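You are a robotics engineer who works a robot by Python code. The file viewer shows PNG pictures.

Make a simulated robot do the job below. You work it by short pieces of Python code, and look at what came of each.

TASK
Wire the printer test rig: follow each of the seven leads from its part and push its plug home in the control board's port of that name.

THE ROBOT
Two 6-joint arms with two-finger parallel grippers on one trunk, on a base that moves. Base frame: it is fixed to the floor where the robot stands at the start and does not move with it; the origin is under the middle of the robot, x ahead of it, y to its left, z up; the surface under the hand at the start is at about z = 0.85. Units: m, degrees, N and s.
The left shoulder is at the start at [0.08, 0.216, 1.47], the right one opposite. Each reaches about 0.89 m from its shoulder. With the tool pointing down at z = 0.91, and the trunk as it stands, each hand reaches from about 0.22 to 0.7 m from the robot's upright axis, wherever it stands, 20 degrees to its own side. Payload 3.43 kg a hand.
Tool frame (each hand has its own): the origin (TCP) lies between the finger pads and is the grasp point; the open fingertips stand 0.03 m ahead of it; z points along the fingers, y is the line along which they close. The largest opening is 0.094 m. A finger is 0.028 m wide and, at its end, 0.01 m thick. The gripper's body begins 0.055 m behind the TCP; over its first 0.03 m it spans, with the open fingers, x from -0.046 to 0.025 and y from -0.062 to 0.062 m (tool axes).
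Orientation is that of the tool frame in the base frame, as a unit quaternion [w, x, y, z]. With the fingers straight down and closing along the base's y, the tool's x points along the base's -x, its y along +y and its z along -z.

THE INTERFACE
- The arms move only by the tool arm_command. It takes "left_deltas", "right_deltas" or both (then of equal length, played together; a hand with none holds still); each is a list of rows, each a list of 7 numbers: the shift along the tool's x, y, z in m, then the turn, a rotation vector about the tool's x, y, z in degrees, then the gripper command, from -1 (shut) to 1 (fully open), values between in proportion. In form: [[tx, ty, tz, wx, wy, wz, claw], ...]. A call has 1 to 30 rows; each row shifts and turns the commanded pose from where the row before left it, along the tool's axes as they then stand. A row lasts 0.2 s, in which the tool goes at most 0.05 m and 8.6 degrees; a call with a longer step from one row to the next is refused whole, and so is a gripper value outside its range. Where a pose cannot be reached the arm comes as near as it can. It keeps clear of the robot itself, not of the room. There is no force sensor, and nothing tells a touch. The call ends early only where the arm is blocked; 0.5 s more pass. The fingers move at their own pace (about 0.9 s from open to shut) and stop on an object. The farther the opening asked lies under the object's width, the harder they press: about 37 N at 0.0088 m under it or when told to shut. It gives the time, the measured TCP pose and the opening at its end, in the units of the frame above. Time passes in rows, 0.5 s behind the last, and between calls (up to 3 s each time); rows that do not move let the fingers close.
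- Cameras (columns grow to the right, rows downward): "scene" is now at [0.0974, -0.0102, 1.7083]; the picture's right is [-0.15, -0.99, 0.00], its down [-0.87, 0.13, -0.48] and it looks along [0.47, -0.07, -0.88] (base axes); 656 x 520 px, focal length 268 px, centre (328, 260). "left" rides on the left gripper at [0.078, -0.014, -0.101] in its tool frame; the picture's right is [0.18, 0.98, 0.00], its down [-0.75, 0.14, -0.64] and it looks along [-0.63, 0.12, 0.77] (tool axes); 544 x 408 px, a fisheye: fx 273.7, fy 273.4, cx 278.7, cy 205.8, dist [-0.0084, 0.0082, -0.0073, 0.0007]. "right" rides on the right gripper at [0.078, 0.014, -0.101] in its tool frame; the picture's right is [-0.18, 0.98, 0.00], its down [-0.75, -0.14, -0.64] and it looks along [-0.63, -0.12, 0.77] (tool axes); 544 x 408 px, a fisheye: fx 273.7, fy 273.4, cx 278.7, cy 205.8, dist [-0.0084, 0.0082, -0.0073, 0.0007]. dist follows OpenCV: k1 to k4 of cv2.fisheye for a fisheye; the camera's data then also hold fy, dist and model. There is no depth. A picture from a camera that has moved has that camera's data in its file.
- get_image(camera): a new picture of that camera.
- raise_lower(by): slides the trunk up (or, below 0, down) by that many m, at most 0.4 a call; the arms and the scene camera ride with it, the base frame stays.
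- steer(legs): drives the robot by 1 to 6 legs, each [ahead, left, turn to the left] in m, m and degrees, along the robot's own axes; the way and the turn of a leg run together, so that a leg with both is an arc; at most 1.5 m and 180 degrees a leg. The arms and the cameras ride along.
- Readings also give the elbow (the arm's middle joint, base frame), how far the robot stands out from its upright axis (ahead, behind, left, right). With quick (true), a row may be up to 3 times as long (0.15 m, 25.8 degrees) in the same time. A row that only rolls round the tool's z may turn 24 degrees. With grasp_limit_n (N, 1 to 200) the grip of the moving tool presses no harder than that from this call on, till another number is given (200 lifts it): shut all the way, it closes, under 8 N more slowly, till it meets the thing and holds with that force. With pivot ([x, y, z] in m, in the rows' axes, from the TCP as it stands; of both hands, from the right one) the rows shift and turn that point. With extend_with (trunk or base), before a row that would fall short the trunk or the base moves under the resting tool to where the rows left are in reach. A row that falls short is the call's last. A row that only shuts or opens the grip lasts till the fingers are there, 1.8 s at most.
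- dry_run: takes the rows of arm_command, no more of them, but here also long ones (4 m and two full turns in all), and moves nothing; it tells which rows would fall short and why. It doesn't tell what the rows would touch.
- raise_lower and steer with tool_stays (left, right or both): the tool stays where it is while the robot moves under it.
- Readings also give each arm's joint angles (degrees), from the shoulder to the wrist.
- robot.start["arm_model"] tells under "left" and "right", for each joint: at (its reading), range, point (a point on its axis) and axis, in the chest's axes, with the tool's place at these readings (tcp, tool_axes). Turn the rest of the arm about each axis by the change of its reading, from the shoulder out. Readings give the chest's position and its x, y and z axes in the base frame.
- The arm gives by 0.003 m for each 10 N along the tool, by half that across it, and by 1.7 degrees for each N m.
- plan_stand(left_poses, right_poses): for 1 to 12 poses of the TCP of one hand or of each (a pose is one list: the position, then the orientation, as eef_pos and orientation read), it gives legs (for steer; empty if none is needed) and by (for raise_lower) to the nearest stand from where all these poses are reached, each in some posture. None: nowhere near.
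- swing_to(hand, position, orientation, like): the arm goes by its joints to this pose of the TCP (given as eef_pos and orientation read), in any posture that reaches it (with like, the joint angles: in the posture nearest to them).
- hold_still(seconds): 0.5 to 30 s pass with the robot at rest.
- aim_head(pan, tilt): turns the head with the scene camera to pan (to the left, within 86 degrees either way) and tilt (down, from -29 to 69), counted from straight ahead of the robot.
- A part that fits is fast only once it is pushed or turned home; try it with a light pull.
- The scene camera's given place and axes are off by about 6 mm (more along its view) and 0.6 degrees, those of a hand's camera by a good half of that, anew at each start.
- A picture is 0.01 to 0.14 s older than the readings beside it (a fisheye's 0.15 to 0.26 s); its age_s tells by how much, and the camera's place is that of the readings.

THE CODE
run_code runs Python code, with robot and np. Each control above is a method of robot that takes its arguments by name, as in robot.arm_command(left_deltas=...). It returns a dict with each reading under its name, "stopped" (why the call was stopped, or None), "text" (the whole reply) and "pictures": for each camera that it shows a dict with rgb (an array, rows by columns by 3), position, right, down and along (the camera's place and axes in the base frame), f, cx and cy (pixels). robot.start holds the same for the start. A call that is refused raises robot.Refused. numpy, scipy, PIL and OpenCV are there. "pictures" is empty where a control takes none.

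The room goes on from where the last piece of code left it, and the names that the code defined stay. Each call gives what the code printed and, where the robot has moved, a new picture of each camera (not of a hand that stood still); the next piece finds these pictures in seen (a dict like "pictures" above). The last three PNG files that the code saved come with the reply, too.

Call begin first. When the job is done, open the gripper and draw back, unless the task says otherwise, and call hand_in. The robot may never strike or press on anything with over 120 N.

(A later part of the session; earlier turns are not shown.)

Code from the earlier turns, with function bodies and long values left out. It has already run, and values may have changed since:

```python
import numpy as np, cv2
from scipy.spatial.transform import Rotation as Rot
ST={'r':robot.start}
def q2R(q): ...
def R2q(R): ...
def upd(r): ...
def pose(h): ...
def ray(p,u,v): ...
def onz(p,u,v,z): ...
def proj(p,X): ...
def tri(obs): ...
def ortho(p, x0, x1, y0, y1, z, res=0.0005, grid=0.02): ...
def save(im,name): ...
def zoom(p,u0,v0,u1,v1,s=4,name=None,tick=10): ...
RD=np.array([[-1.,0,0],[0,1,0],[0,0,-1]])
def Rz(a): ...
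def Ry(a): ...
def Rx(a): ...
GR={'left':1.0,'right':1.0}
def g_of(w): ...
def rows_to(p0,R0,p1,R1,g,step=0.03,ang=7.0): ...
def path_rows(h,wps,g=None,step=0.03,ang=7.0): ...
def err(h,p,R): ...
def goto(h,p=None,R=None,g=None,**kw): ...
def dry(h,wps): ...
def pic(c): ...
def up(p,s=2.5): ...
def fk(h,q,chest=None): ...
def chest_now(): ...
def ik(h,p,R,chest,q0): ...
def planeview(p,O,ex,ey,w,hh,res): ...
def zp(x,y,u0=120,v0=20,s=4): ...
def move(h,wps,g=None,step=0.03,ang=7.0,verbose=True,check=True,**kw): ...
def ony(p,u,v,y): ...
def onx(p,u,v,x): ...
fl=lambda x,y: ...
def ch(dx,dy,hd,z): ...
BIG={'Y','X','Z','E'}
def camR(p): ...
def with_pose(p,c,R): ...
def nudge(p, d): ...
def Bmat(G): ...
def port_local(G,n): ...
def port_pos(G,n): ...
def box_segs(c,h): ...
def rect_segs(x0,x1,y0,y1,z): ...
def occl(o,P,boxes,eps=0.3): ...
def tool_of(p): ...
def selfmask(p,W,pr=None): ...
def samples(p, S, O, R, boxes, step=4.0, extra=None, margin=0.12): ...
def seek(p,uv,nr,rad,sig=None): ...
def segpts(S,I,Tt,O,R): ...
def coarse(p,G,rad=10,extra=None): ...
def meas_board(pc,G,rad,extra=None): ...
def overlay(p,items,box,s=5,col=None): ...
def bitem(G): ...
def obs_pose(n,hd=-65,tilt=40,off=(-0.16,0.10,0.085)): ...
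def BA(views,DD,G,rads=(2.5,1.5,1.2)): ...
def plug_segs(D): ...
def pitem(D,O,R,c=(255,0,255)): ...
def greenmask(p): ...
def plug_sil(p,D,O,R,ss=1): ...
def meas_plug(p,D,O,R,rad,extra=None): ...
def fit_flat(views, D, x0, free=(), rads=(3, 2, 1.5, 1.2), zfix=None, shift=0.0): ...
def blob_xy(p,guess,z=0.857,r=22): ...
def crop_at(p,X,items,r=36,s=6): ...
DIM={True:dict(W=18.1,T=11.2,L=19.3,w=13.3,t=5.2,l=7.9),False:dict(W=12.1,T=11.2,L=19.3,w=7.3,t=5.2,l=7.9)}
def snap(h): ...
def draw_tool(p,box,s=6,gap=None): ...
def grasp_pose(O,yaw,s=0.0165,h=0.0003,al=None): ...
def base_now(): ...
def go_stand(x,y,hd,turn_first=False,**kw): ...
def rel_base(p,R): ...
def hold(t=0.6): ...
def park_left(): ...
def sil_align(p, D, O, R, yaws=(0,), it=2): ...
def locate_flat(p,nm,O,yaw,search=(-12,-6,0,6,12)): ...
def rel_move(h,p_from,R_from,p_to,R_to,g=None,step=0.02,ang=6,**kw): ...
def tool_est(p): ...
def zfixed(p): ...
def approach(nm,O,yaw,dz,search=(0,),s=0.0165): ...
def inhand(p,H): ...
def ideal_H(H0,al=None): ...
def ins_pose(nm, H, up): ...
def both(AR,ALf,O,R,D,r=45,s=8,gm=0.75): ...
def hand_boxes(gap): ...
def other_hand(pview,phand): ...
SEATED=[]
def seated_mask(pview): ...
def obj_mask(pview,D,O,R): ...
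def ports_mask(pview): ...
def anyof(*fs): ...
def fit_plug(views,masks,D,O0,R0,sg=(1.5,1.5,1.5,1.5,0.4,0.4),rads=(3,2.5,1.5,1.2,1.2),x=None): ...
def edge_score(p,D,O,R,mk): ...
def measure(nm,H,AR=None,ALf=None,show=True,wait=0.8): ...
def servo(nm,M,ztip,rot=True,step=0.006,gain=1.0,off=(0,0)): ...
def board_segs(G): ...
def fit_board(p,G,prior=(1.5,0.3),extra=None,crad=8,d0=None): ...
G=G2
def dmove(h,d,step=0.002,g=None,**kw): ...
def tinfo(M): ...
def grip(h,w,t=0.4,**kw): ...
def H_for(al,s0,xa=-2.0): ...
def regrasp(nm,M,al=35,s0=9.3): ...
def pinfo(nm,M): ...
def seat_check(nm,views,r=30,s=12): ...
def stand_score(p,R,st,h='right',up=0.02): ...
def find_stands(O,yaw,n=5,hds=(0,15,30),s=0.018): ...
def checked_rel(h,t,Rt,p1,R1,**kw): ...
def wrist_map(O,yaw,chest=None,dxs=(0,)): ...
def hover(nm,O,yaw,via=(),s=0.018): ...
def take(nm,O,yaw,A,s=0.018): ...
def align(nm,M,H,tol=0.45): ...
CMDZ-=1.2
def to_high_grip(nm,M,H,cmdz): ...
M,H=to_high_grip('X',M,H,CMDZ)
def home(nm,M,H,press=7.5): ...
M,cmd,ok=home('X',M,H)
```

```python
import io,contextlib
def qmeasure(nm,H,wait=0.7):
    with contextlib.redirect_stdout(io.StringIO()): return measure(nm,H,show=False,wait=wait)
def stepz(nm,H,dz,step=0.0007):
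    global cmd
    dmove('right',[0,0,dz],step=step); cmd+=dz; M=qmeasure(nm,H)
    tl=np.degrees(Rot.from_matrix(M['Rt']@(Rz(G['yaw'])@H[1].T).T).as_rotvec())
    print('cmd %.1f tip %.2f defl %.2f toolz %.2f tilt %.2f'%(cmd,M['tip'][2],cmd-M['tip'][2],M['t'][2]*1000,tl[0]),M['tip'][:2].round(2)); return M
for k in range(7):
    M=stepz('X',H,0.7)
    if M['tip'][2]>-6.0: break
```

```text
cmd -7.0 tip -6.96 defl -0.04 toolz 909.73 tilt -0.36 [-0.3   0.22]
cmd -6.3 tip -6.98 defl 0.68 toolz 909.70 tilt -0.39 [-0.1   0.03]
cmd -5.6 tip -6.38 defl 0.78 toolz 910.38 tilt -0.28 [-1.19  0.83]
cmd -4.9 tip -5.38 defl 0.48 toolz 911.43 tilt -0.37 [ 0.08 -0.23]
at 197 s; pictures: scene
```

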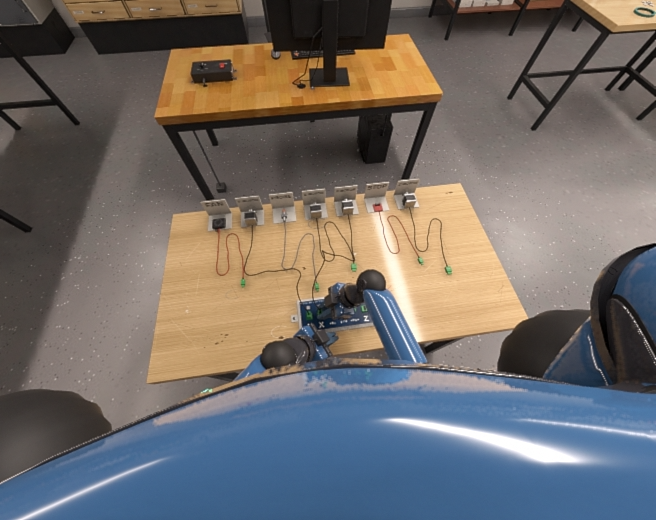

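```python
for dz in [-1]*7+[-1.5]*5:
    M=stepz('X',H,dz,0.0008)
save(M['im'],'a.png')
```

```text
cmd -5.9 tip -5.32 defl -0.58 toolz 911.42 tilt -0.30 [-0.08 -0.05]
cmd -6.9 tip -5.38 defl -1.52 toolz 911.41 tilt -0.21 [-0.38  0.02]
cmd -7.9 tip -5.34 defl -2.56 toolz 911.43 tilt -0.16 [ 0.05 -0.17]
cmd -8.9 tip -5.25 defl -3.65 toolz 911.39 tilt -0.07 [-0.22  0.03]
cmd -9.9 tip -5.20 defl -4.70 toolz 911.38 tilt 0.13 [-0.24  0.08]
cmd -10.9 tip -5.60 defl -5.30 toolz 910.94 tilt 0.18 [-0.49  0.2 ]
cmd -11.9 tip -6.84 defl -5.06 toolz 909.62 tilt 0.17 [-0.53  0.51]
cmd -13.4 tip -6.97 defl -6.43 toolz 909.43 tilt 0.23 [-0.62  0.48]
cmd -14.9 tip -7.06 defl -7.84 toolz 909.33 tilt 0.36 [-0.7   0.41]
cmd -16.4 tip -7.18 defl -9.22 toolz 909.19 tilt 0.53 [-0.68  0.38]
cmd -17.9 tip -7.17 defl -10.73 toolz 909.10 tilt 0.62 [-0.55  0.39]
cmd -19.4 tip -7.17 defl -12.23 toolz 909.05 tilt 0.70 [-0.49  0.5 ]
at 211 s; pictures: scene, a.png
```

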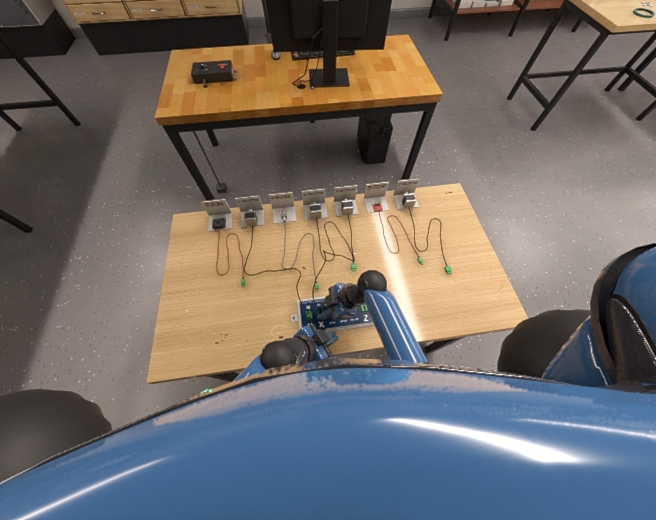

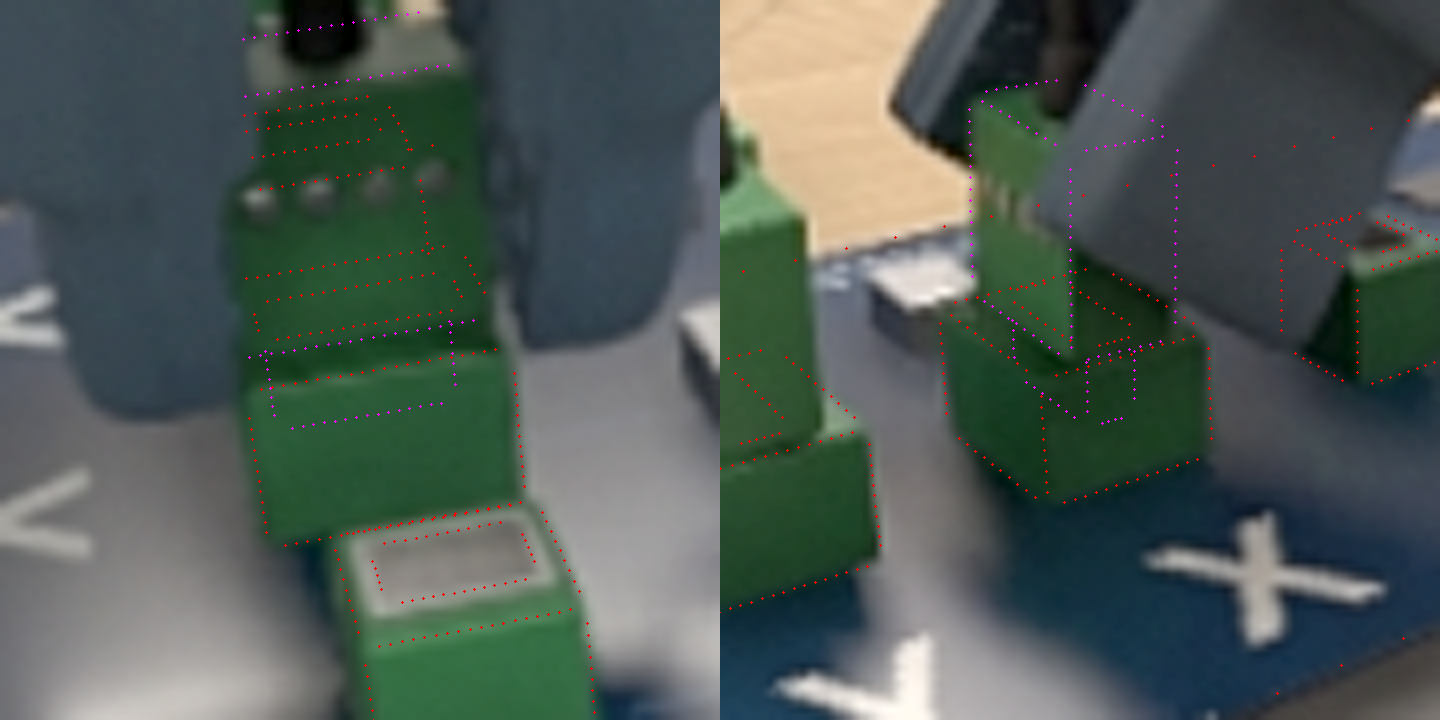

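```python
M=stepz('X',H,4,0.001); M=stepz('X',H,3.5,0.001)
def release(nm,H):
    print('gap',grip('right',DIM[nm in BIG]['W']/1000+0.008))
    M=qmeasure(nm,H); print('after opening tip',M['tip'].round(2),'tool z',(M['t'][2]*1000).round(1))
    upd(robot.arm_command(right_deltas=[[0,0,-0.008,0,0,0,GR['right']]]*6))
    hold(); AR=snap('right'); ALf=snap('left')
    save(seat_check(nm,[AR,ALf]),'a.png')
    if nm not in SEATED: SEATED.append(nm)
release('X',H)
```

```text
cmd -15.4 tip -7.11 defl -8.29 toolz 909.18 tilt 0.43 [-0.67  0.51]
cmd -11.9 tip -7.11 defl -4.79 toolz 909.38 tilt 0.03 [-0.43  0.32]
gap 0.0257
after opening tip [  0.1    0.03 -11.13] tool z 906.0
X shoulder over port [-0.31  0.46  0.32] tilt [ 2.1  1.5 -1.5] res 0.2 [47, 69]
at 220 s; pictures: scene, right, a.png
```

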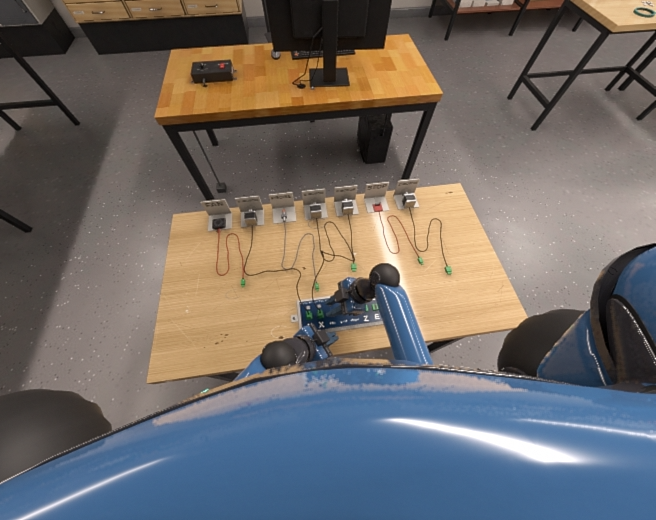

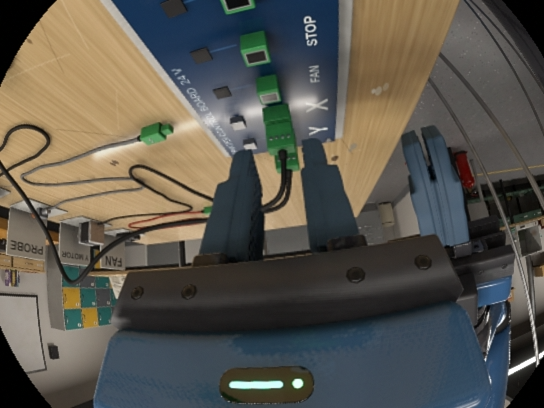

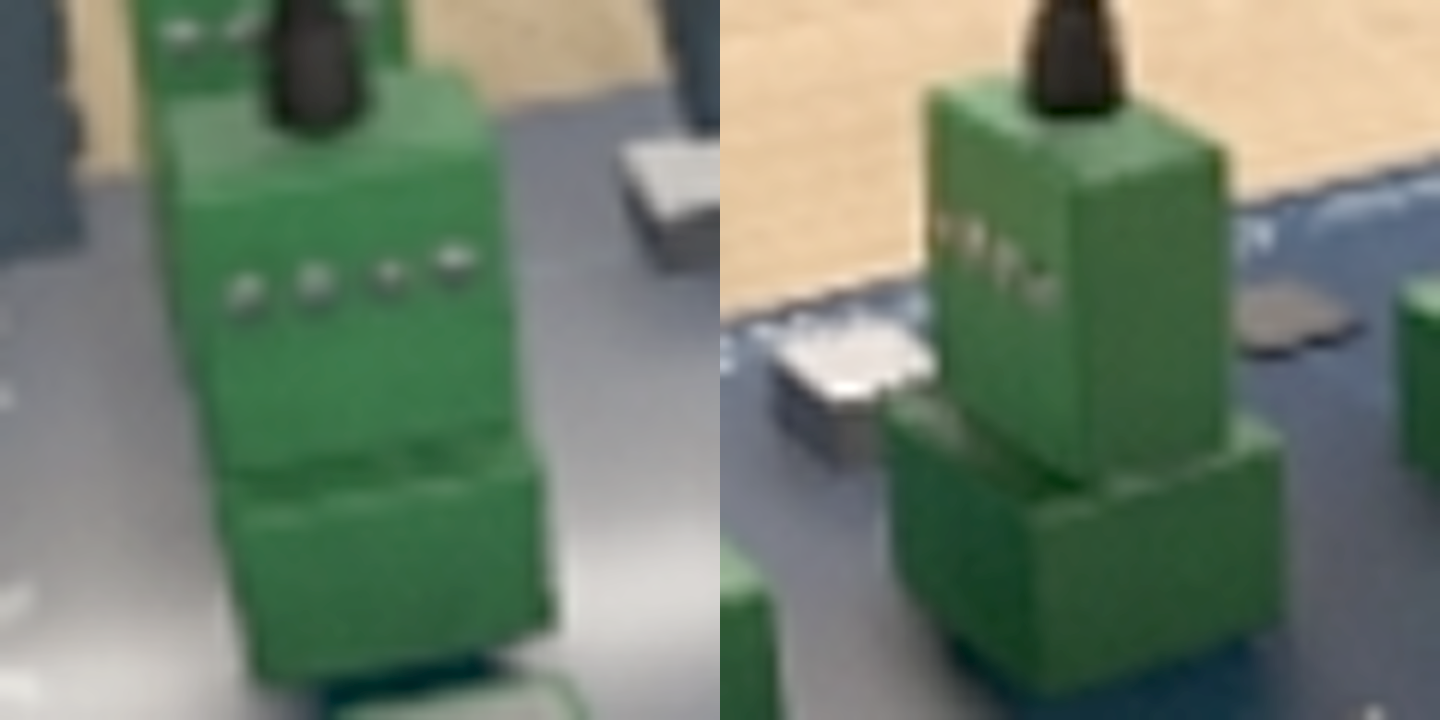

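```python
def big(p,s=2.5): return cv2.resize(np.ascontiguousarray(p['rgb'][::-1,::-1]),None,fx=s,fy=s,interpolation=cv2.INTER_CUBIC)
save(big(snap('left')),'a.png')
def scene_zoom(name='b.png'):
    S=pic('scene'); save(ortho(S,0.25,0.85,-0.62,0.45,0.853,0.0007,0.05),name); return S
S=scene_zoom()
```

```text
at 220 s; pictures: a.png, b.png
```

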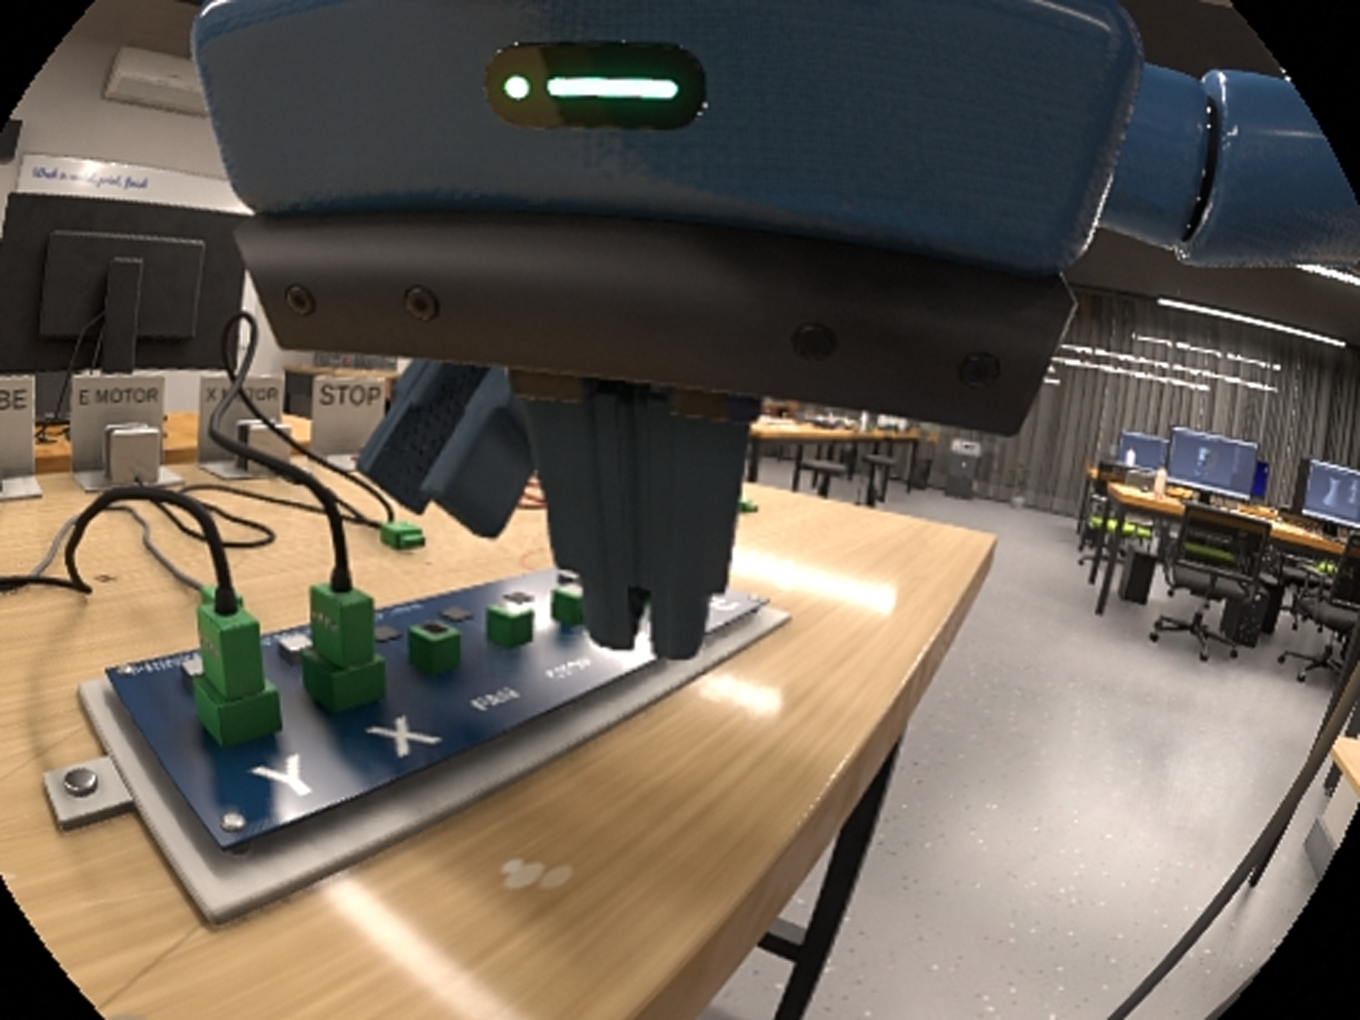

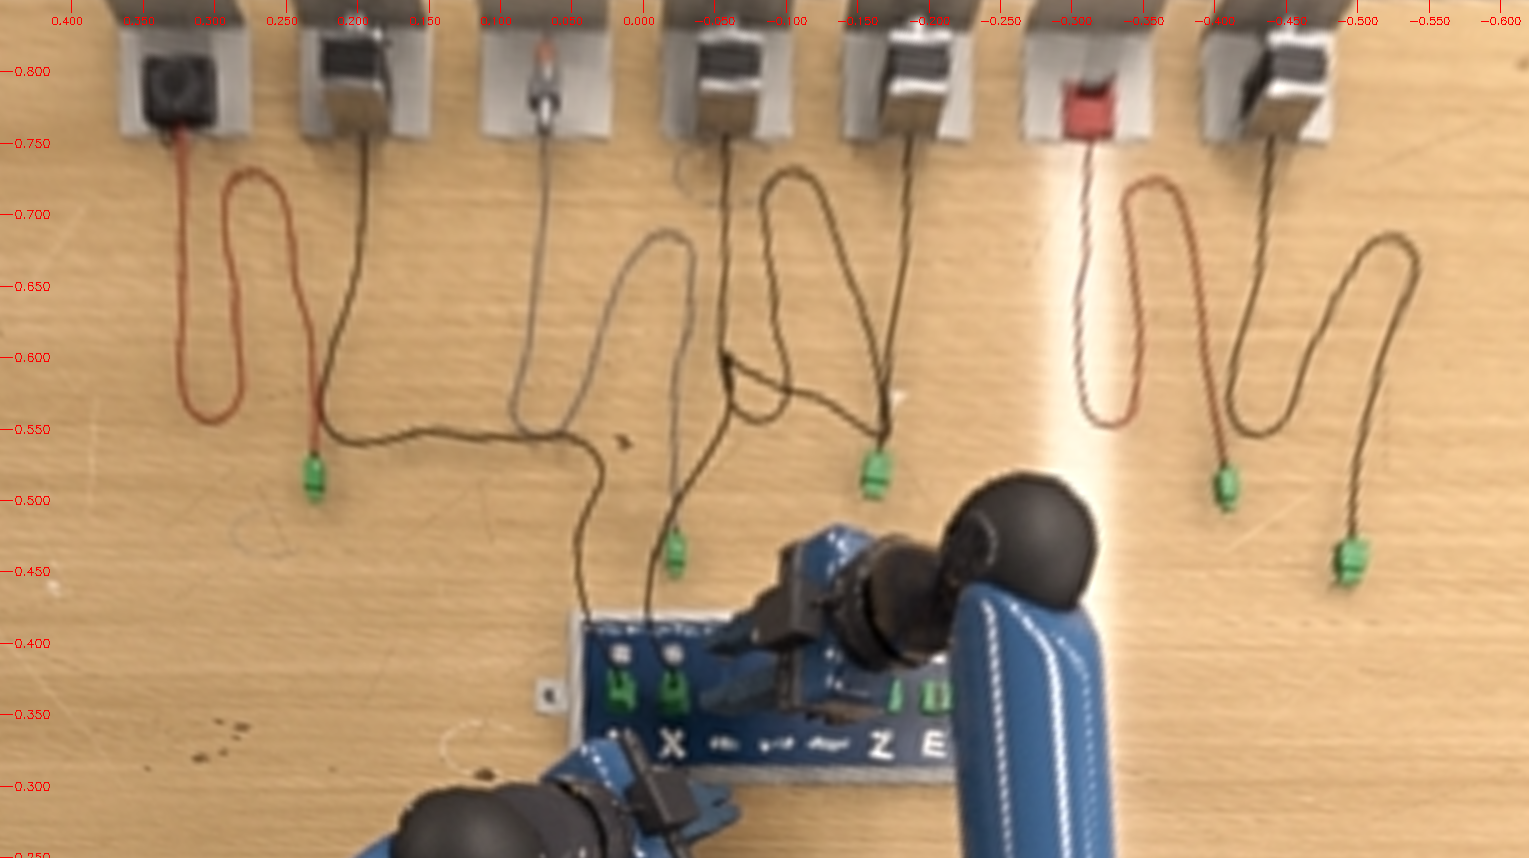

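```python
def park_right():
    p,R=pose('right')
    move('right',[(p+[-0.005,-0.04,0.05],R),([p[0],p[1]-0.08,1.07],Rz(60)@Ry(-45)@RD),rel_base([0.42,-0.25,1.13],Ry(-45)@RD)])
def park_left():
    p,R=pose('left')
    move('left',[(p+[0,0.02,0.04],R),rel_base([0.33,0.17,1.0],Rz(-40)@Ry(-30)@RD),rel_base([0.42,0.28,1.08],Rz(-10)@Ry(-35)@RD)])
park_right(); park_left()
res=find_stands([0.491,0.227],0,6,hds=(30,))
```

```text
right at [0.4248, -0.2473, 1.131] err [3.3 0.9 1. ] [-0.18 -0.03  0.19] gap 0.0257 q [9.8, -17.9, 0.0, 145.1, 6.9, -82.7, -8.1]
left at [0.4185, 0.2847, 1.0793] err [-0.8  2.9 -0.7] [ 0.1   0.05 -0.07] gap 0.0024 q [21.2, -13.4, 0.0, 135.8, 17.1, -91.6, -26.0]
   (6.2, (0.1, 0.05, 30), [-11.0, 27.4, 0.0, 45.9, 25.8, -104.2, 40.4])
   (5.4, (0.08, 0.05, 30), [-9.5, 31.9, 0.0, 38.3, 24.7, -101.9, 37.7])
   (4.4, (0.12, 0, 30), [-16.7, 33.5, 0.0, 35.3, 28.2, -97.7, 43.2])
at 227 s; pictures: scene, right, left
```

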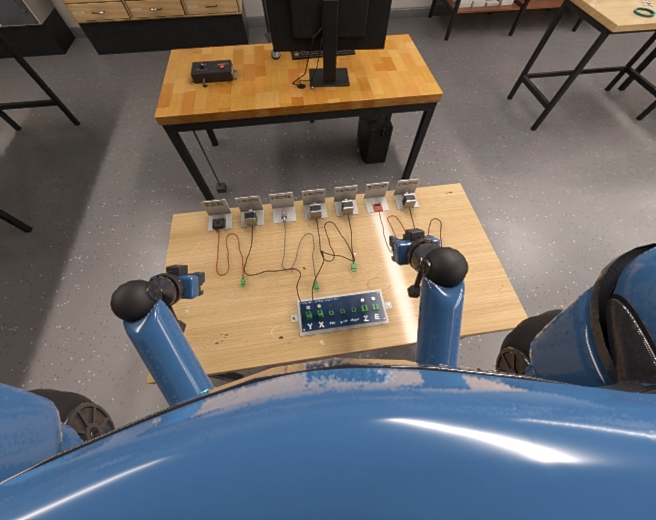

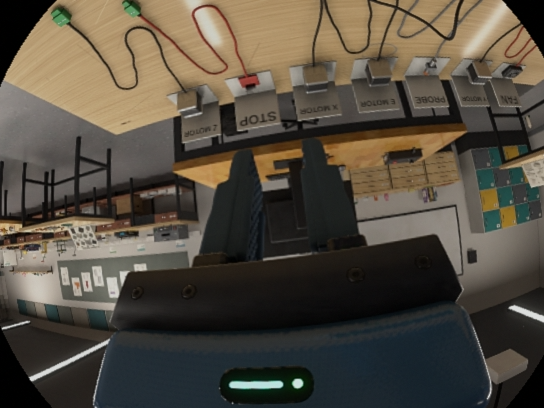

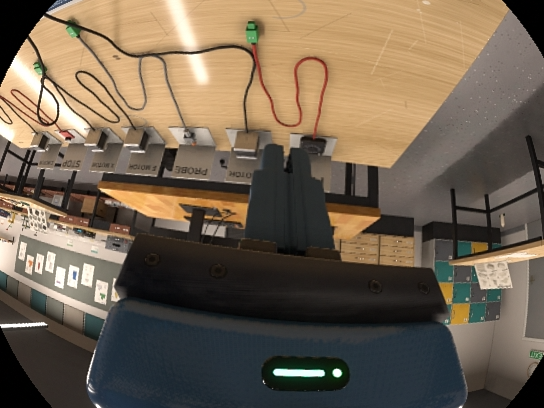

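```python
go_stand(0.12,0,30)
wrist_map([0.491,0.227],0)
O,yaw,A=hover('FAN',[0.491,0.227],0,via=[([0.56,0.17,1.09],Rz(25)@Ry(-25)@RD),([0.51,0.227,0.98],Rz(10)@RD)])
```

```text
STOPPED: stopped in leg 2: the robot was blocked (the scanner: something stands in the base's way); the commanded pose is now the measured one
base [1.23e-01 2.00e-03 2.66e+00] 1.4697 [0.5283, 0.3041, 1.0798] [0.555, -0.2292, 1.1314]
0 0    -80   -81  x  1  x 14  x 28  x 36  x 45  x 53
0 0.015    -84   -85   -83  x  9  x 22  x 31  x 39  x 48
0 0.03    -87   -89   -88  x  3  x 17  x 25  x 34  x 42
0 0.05    -91   -93   -94   -90  x 10  x 18  x 27  x 35
Traceback (most recent call last):
  File "code60", line 4, in <module>
    O,yaw,A=hover('FAN',[0.491,0.227],0,via=[([0.56,0.17,1.09],Rz(25)@Ry(-25)@RD),([0.51,0.227,0.98],Rz(10)@RD)])
            ~~~~~^^^^^^^^^^^^^^^^^^^^^^^^^^^^^^^^^^^^^^^^^^^^^^^^^^^^^^^^^^^^^^^^^^^^^^^^^^^^^^^^^^^^^^^^^^^^^^^^
  File "code49", line 5, in hover
    move('right',list(via)+[(p1+[0,0,0.045],R1),(p2+[0,0,0.02],R2)],g=g_of(w),step=0.02)
    ~~~~^^^^^^^^^^^^^^^^^^^^^^^^^^^^^^^^^^^^^^^^^^^^^^^^^^^^^^^^^^^^^^^^^^^^^^^^^^^^^^^^
  File "code14", line 6, in move
    if 'every row is in reach' not in t: raise RuntimeError(t)
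                                         ^^^^^^^^^^^^^^^^^^^^^
RuntimeError: right hand would fall short: row 7, 8, 9 (row 7: the arm would meet the other arm; short by 0.02 m and 4.0 degrees; the last pose is in reach with the trunk moved by -0.05 m; with extend_with the robot looks for a place from which the rows are in reach)
at 231 s; pictures: scene, right, left
```

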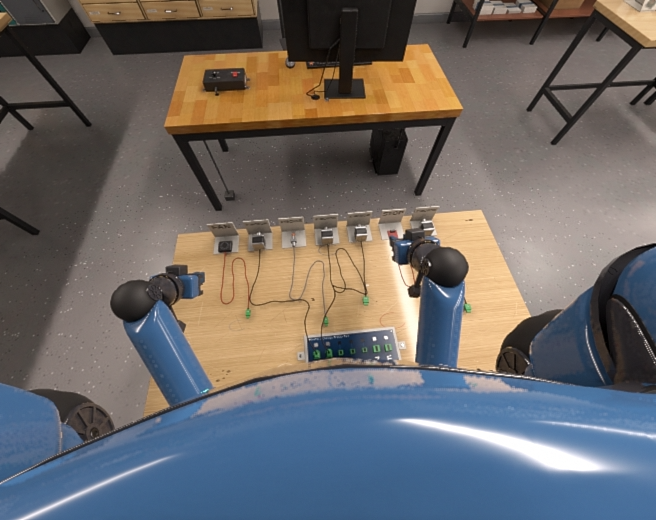

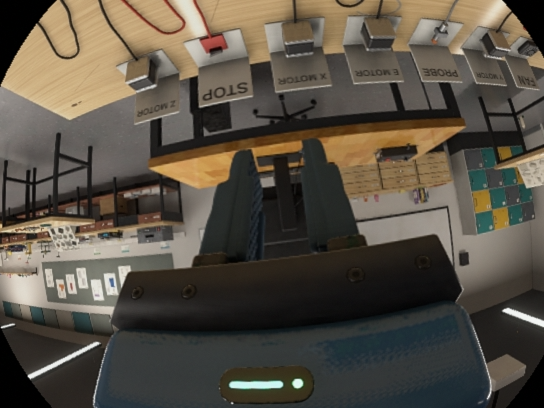

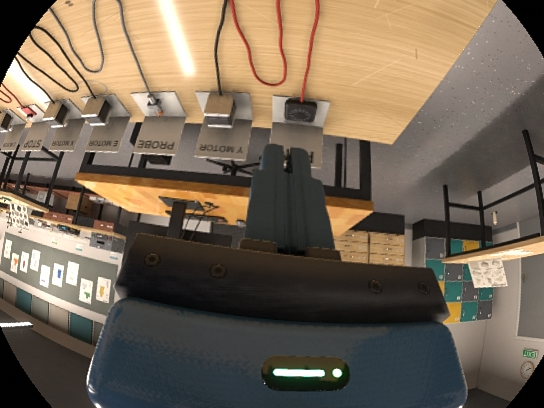

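```python
def go_stand(x,y,hd,turn_first=False,**kw):
    x0,y0,h0=base_now(); legs=[]
    d=Rz(hd if turn_first else h0).T@np.array([x-x0,y-y0,0])
    tl=[float(d[0]),float(d[1]),0.] if np.hypot(d[0],d[1])>0.004 else None
    rl=[0.,0.,float(hd-h0)] if abs(hd-h0)>0.5 else None
    legs=[l for l in ((rl,tl) if turn_first else (tl,rl)) if l]
    r=upd(robot.steer(legs=legs,**kw)) if legs else {}
    print('base',np.round(base_now(),3),ST['r']['chest position'][2],ST['r']['left_eef_pos'],ST['r']['right_eef_pos'])
    if r.get('stopped'): raise RuntimeError(r['stopped'])
go_stand(0.075,0.055,30)
wrist_map([0.491,0.227],0)
```

```text
base [ 0.076  0.053 30.278] 1.4684 [0.294, 0.5076, 1.0801] [0.5635, 0.0491, 1.1306]
0 0    -92   -97  -100  -102  -103  -103  -102   -99
0 0.015    -94   -99  -103  -105  -106  -107  -106  -105
0 0.03    -97  -102  -105  -108  -109  -110  -110  -109
0 0.05   -100  -106  -109  -111  -113  -114  -114  -114
at 234 s; pictures: scene, right, left
```

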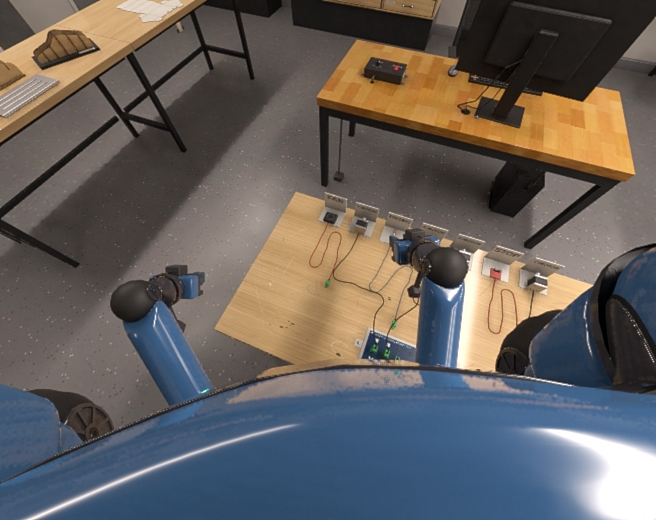

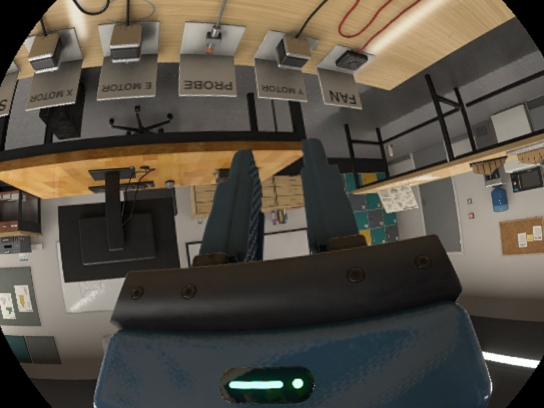

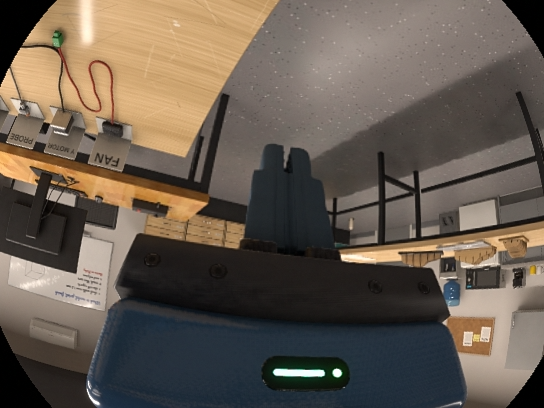

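```python
O,yaw,A=hover('FAN',[0.491,0.227],0,via=[([0.55,0.19,1.08],Rz(25)@Ry(-25)@RD),([0.51,0.227,0.98],Rz(10)@RD)])
```

```text
right at [0.5085, 0.2279, 0.9039] err [0.1 0.9 0.5] [0.02 0.24 0.11] gap 0.0268 q [-12.9, 18.7, 0.0, 69.5, 16.9, -105.6, 45.2]
FAN flat at [ 4.884e+02  2.254e+02  8.556e+02 -3.000e-01] res 0.31 cover 0.54
at 239 s; pictures: scene, right, a.png
```

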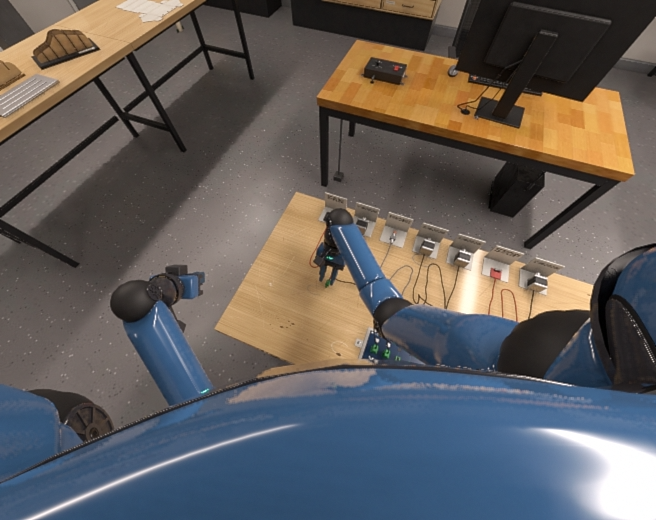

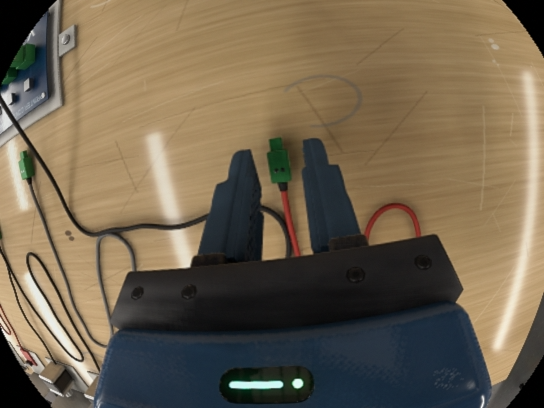

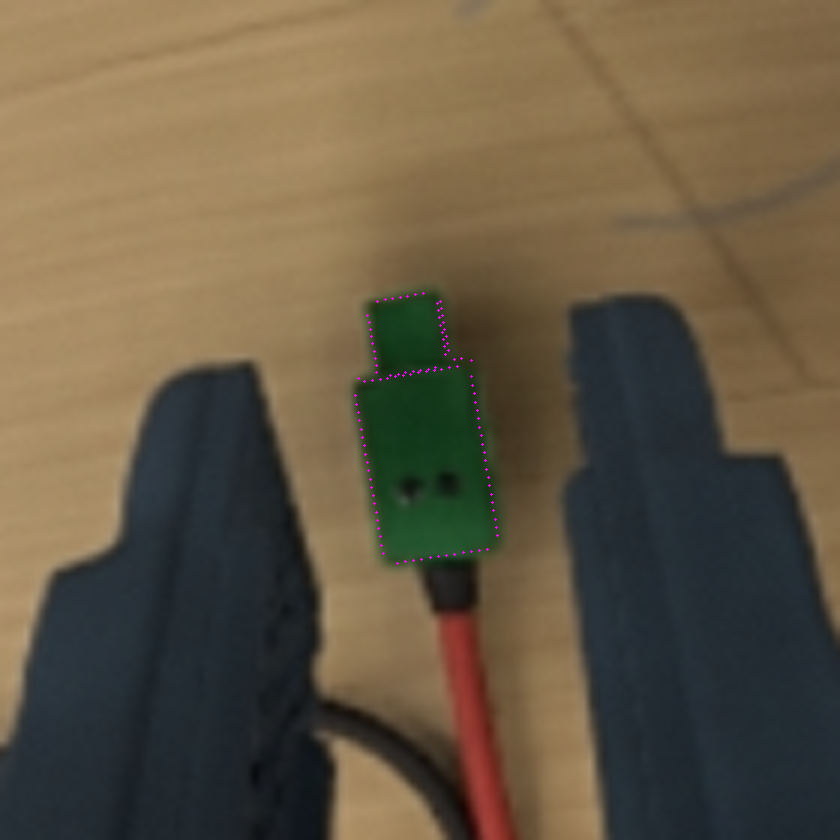

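```python
np.set_printoptions(suppress=True)
H=take('FAN',O,yaw,A); print(H[0]*1000)
```

```text
FAN flat at [489.6 225.8 855.6  -0.8] res 0.27 cover 0.53
   corner s,side,h [17.4 -0. ] 7.3 q [-8.5, 30.1, 0.0, 42.9, 24.7, -104.8, 38.5]
FAN flat at [488.6 225.9 855.6  -0. ] res 0.2 cover 0.54
   corner s,side,h [18.7 -0. ] 0.5 q [-8.3, 31.1, 0.0, 39.7, 24.7, -102.8, 37.8]
gap 0.0118
right at [0.4949, 0.2247, 0.932] err [-0.4 -1.2  0.6] [ 0.22  0.39 -0.12] gap 0.0118 q [-20.0, 8.8, 0.0, 91.4, 4.3, -103.3, 51.2]
gap 0.0118
[ 3.64331486  0.         38.13897923]
at 247 s; pictures: scene, right, a.png
```

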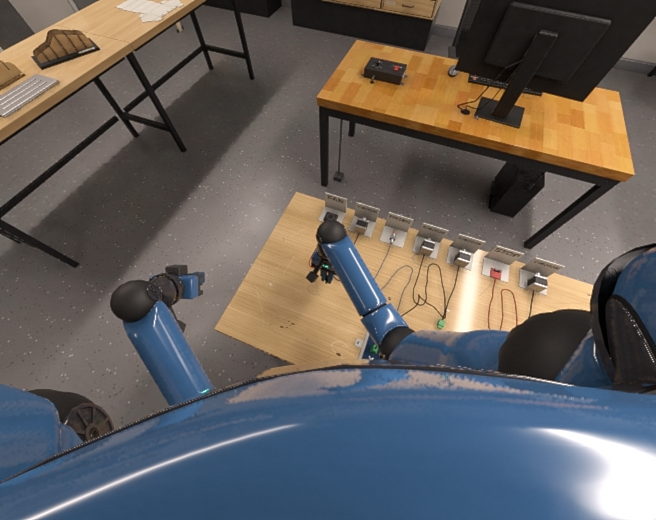

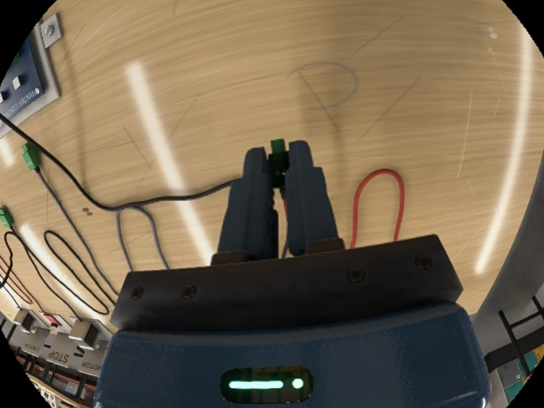

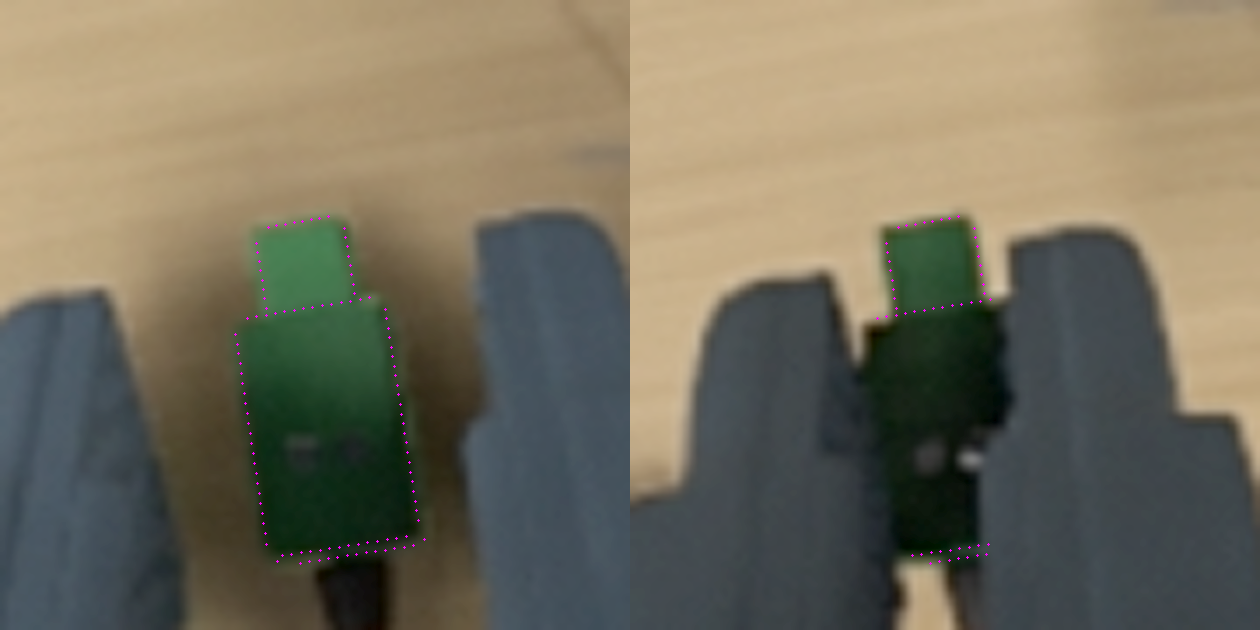

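```python
move('right',[([0.48,0.20,0.97],Ry(-5)@RD),([0.42,0.11,1.0],Rz(45)@Ry(-30)@RD)],step=0.02,ang=6)
go_stand(0.0,0.0,0.0,turn_first=True,tool_stays='right')
p,R=ins_pose('FAN',H,0.02)
move('right',[([0.38,0.05,1.02],Rz(70)@Ry(-45)@RD),([0.345,-0.04,1.01],R)],step=0.02,ang=6)
hold(); S=scene_zoom()
```

```text
right at [0.4191, 0.1095, 1.0007] err [-0.9 -0.5  0.7] [-0.38 -0.15  0.18] gap 0.0118 q [-23.6, -31.3, 0.0, 134.7, -4.8, -73.8, 8.6]
base [-0.003 -0.001 -0.281] 1.4702 [0.4182, 0.2795, 1.0789] [0.4191, 0.1098, 0.9987]
right at [0.3444, -0.0385, 1.0109] err [-0.6  1.5  0.9] [ 0.05 -0.11  0.08] gap 0.0118 q [-4.5, -13.7, 0.0, 116.4, 50.1, -94.7, -77.6]
at 261 s; pictures: scene, right, left, b.png
```

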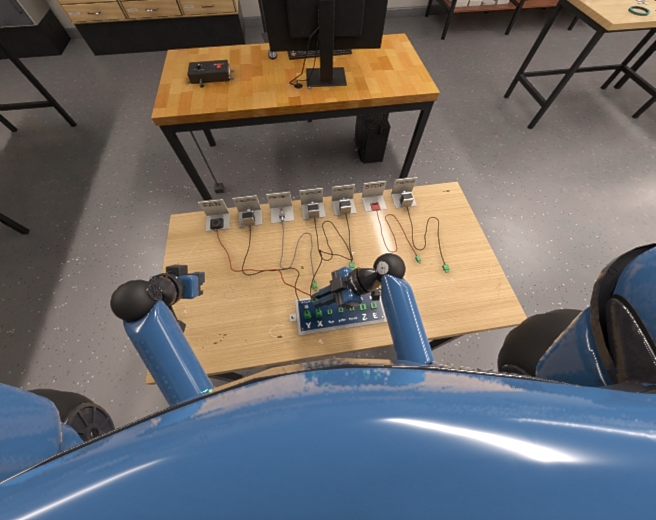

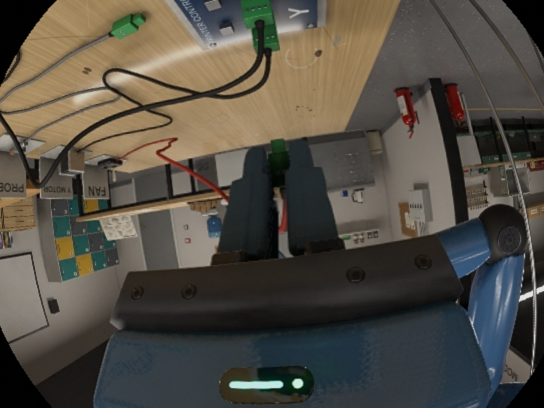

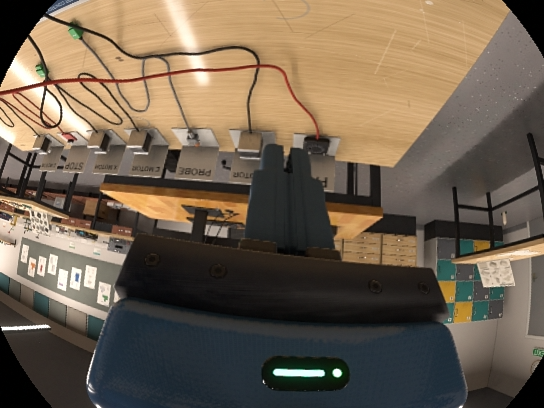

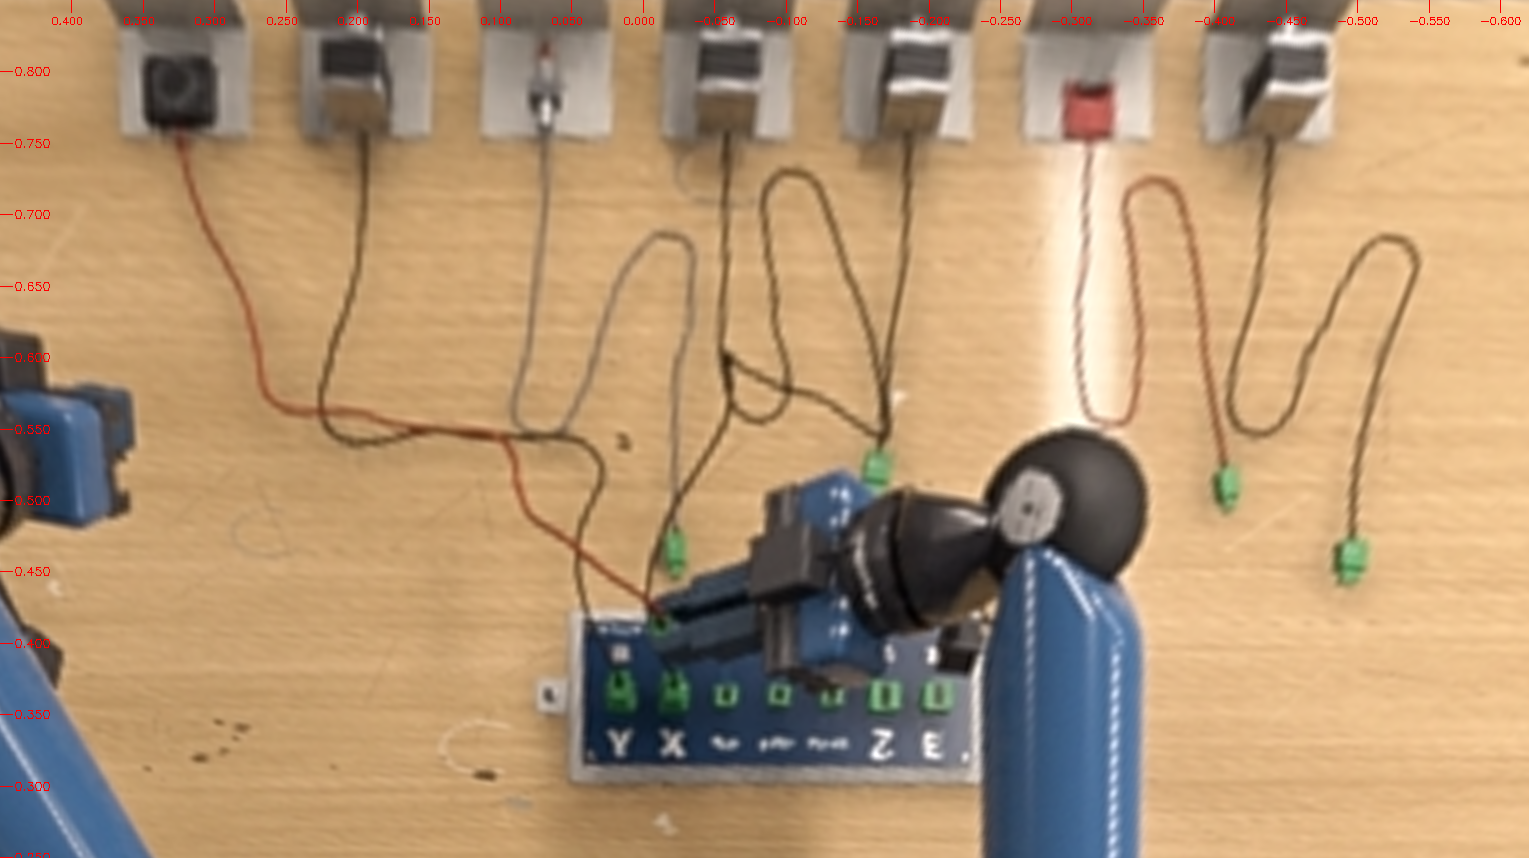

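```python
move('right',[(p+[0,0,0.07],R),(p,R)],step=0.012,ang=6)
def left_watch(nm,**kw):
    po,Ro=obs_pose(nm,**kw)
    move('left',[rel_base([0.33,0.18,1.02],Rz(-45)@Ry(-30)@RD),(po+[0,0.06,0.03],Ro),(po,Ro)])
left_watch('FAN')
M=measure('FAN',H,wait=1.0)
```

```text
right at [0.3417, -0.0852, 0.9227] err [-1.6  0.5 -0. ] [-0.06 -0.    0.04] gap 0.0118 q [5.4, -13.6, 0.0, 100.6, 49.8, -92.2, -95.9]
left at [0.2509, -0.0716, 0.933] err [-1.1 -0.4 -0.2] [ 0.05 -0.21  0.2 ] gap 0.0024 q [-55.1, -24.2, 0.0, 115.1, 7.8, -51.5, -12.2]
cams [ 0.5 -0.  -0.2  0.   0.1 -0.1] 0.26 256 | [ 0.   0.1  1.1 -0.2 -0.   0. ] 0.16 224
plug shift in hand [ 0.2  -0.54 -0.27 -1.24  0.2  -0.22] res 0.15 [34, 59]  TIP [-2.46 -1.26 14.16] tilt [-1.14  0.12 -0.25]
at 268 s; pictures: scene, right, left, a.png
```

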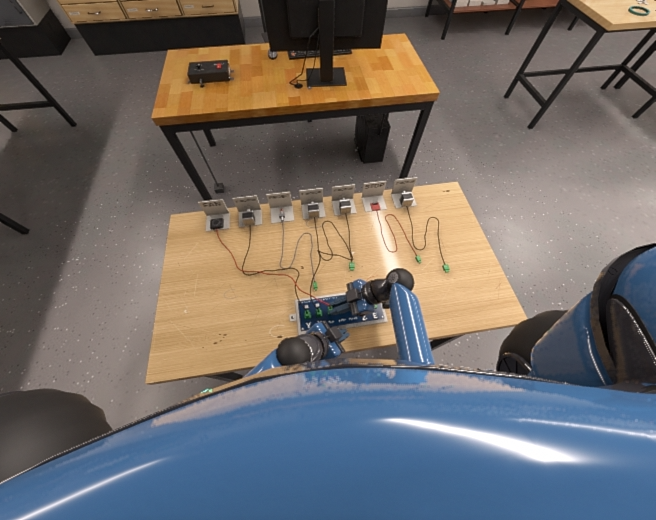

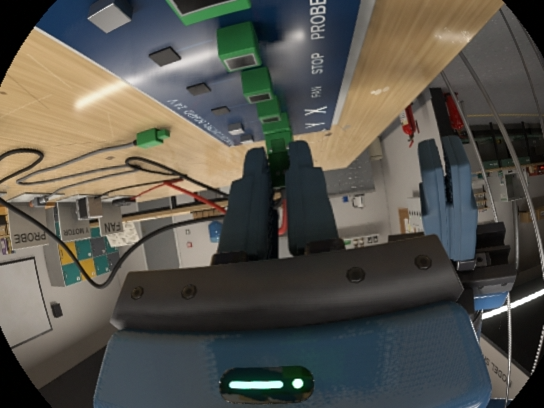

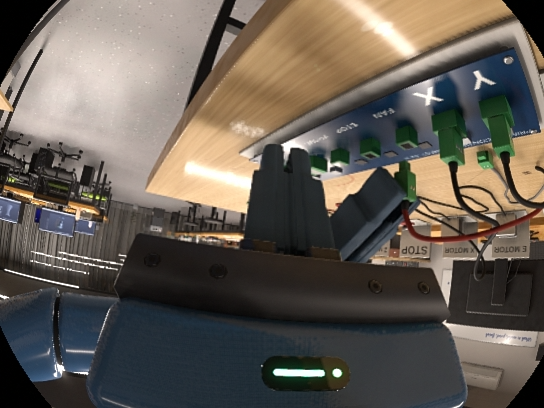

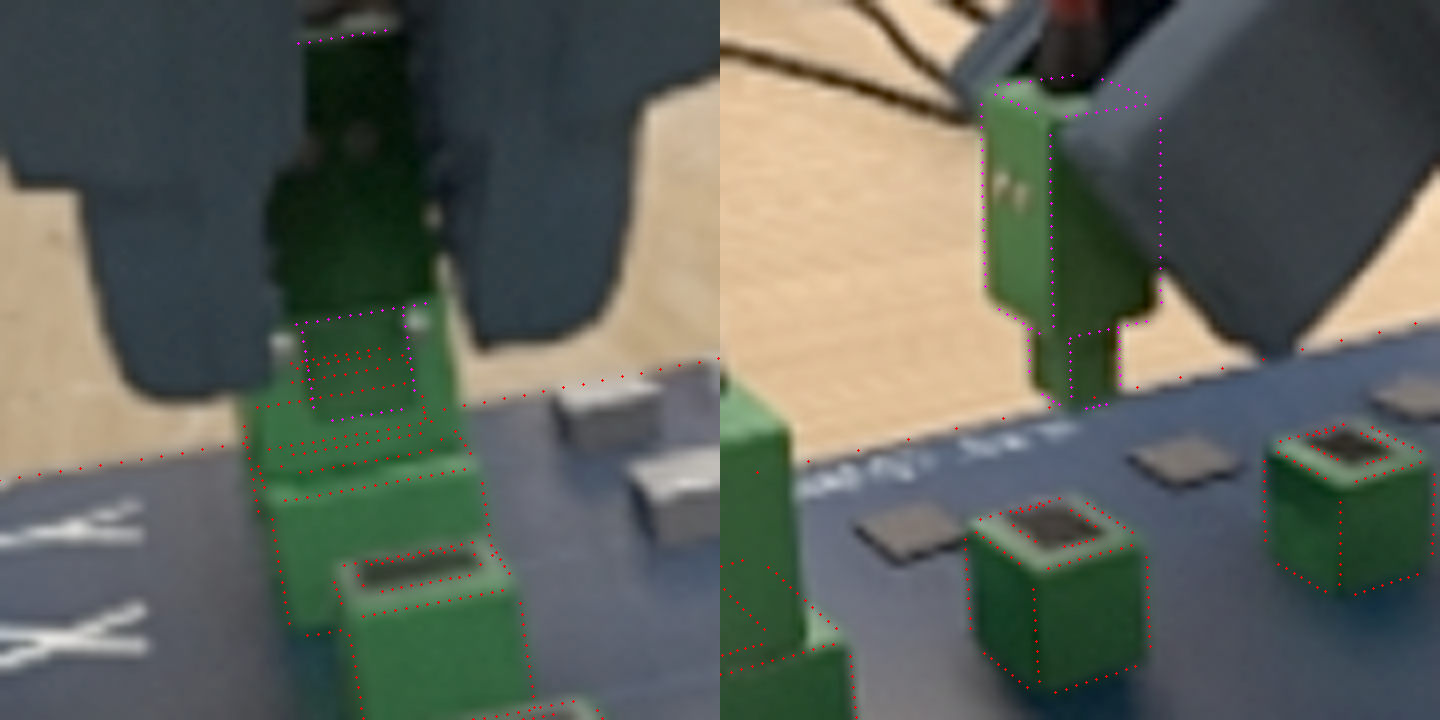

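```python
def align(nm,M,H,tol=0.4):
    servo(nm,M,2.3,rot=bool(np.abs(M['tilt']).max()>1.8)); Hm=(M['H'][0],H[1]); M=measure(nm,Hm,show=False)
    for k in range(4):
        if np.abs(M['tip'][:2]).max()<tol and 0.8<M['tip'][2]<3.5: break
        servo(nm,M,2.0,rot=False,gain=0.7); M=measure(nm,Hm,show=False)
    save(M['im'],'a.png'); return M,Hm
M,H=align('FAN',M,H)
if np.abs(M['tip'][:2]).max()<0.45:
    cmd=M['tip'][2]; M=stepz('FAN',H,-(cmd+5.0),0.002); pinfo('FAN',M); save(M['im'],'b.png')
```

```text
cams [-0.1 -0.   0.  -0.1  0.1 -0.1] 0.36 277 | [-0.   0.2  1.2 -0.2 -0.   0. ] 0.17 201
plug shift in hand [ 0.01 -0.21  0.23 -0.99  0.12 -0.01] res 0.14 [34, 56]  TIP [ 0.08 -0.49  2.23] tilt [-0.87  0.08 -0.01]
cams [ 0.1  0.2  0.  -0.1  0.1 -0.1] 0.32 270 | [-0.   0.3  1.1 -0.2 -0.   0. ] 0.19 203
plug shift in hand [ 0.04 -0.22  0.22 -1.08  0.12 -0.02] res 0.13 [33, 56]  TIP [ 0.06 -0.52  2.24] tilt [-0.96  0.07 -0.03]
cams [ 0.4 -0.1 -0.8 -0.1 -0.  -0.1] 0.31 283 | [-0.   0.3  1.2 -0.2 -0.   0. ] 0.2 201
plug shift in hand [-0.2   0.04  0.31 -0.66  0.15 -0.14] res 0.14 [31, 57]  TIP [-0.21  0.24  1.57] tilt [-0.53  0.25 -0.07]
cmd -5.0 tip -2.96 defl -2.04 toolz 907.44 tilt 0.67 [-0.13  0.12]
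   tool z 907.4 tool tilt [0.67 0.03 0.13] port edge at tool z 35.9
at 274 s; pictures: scene, right, a.png, b.png
```

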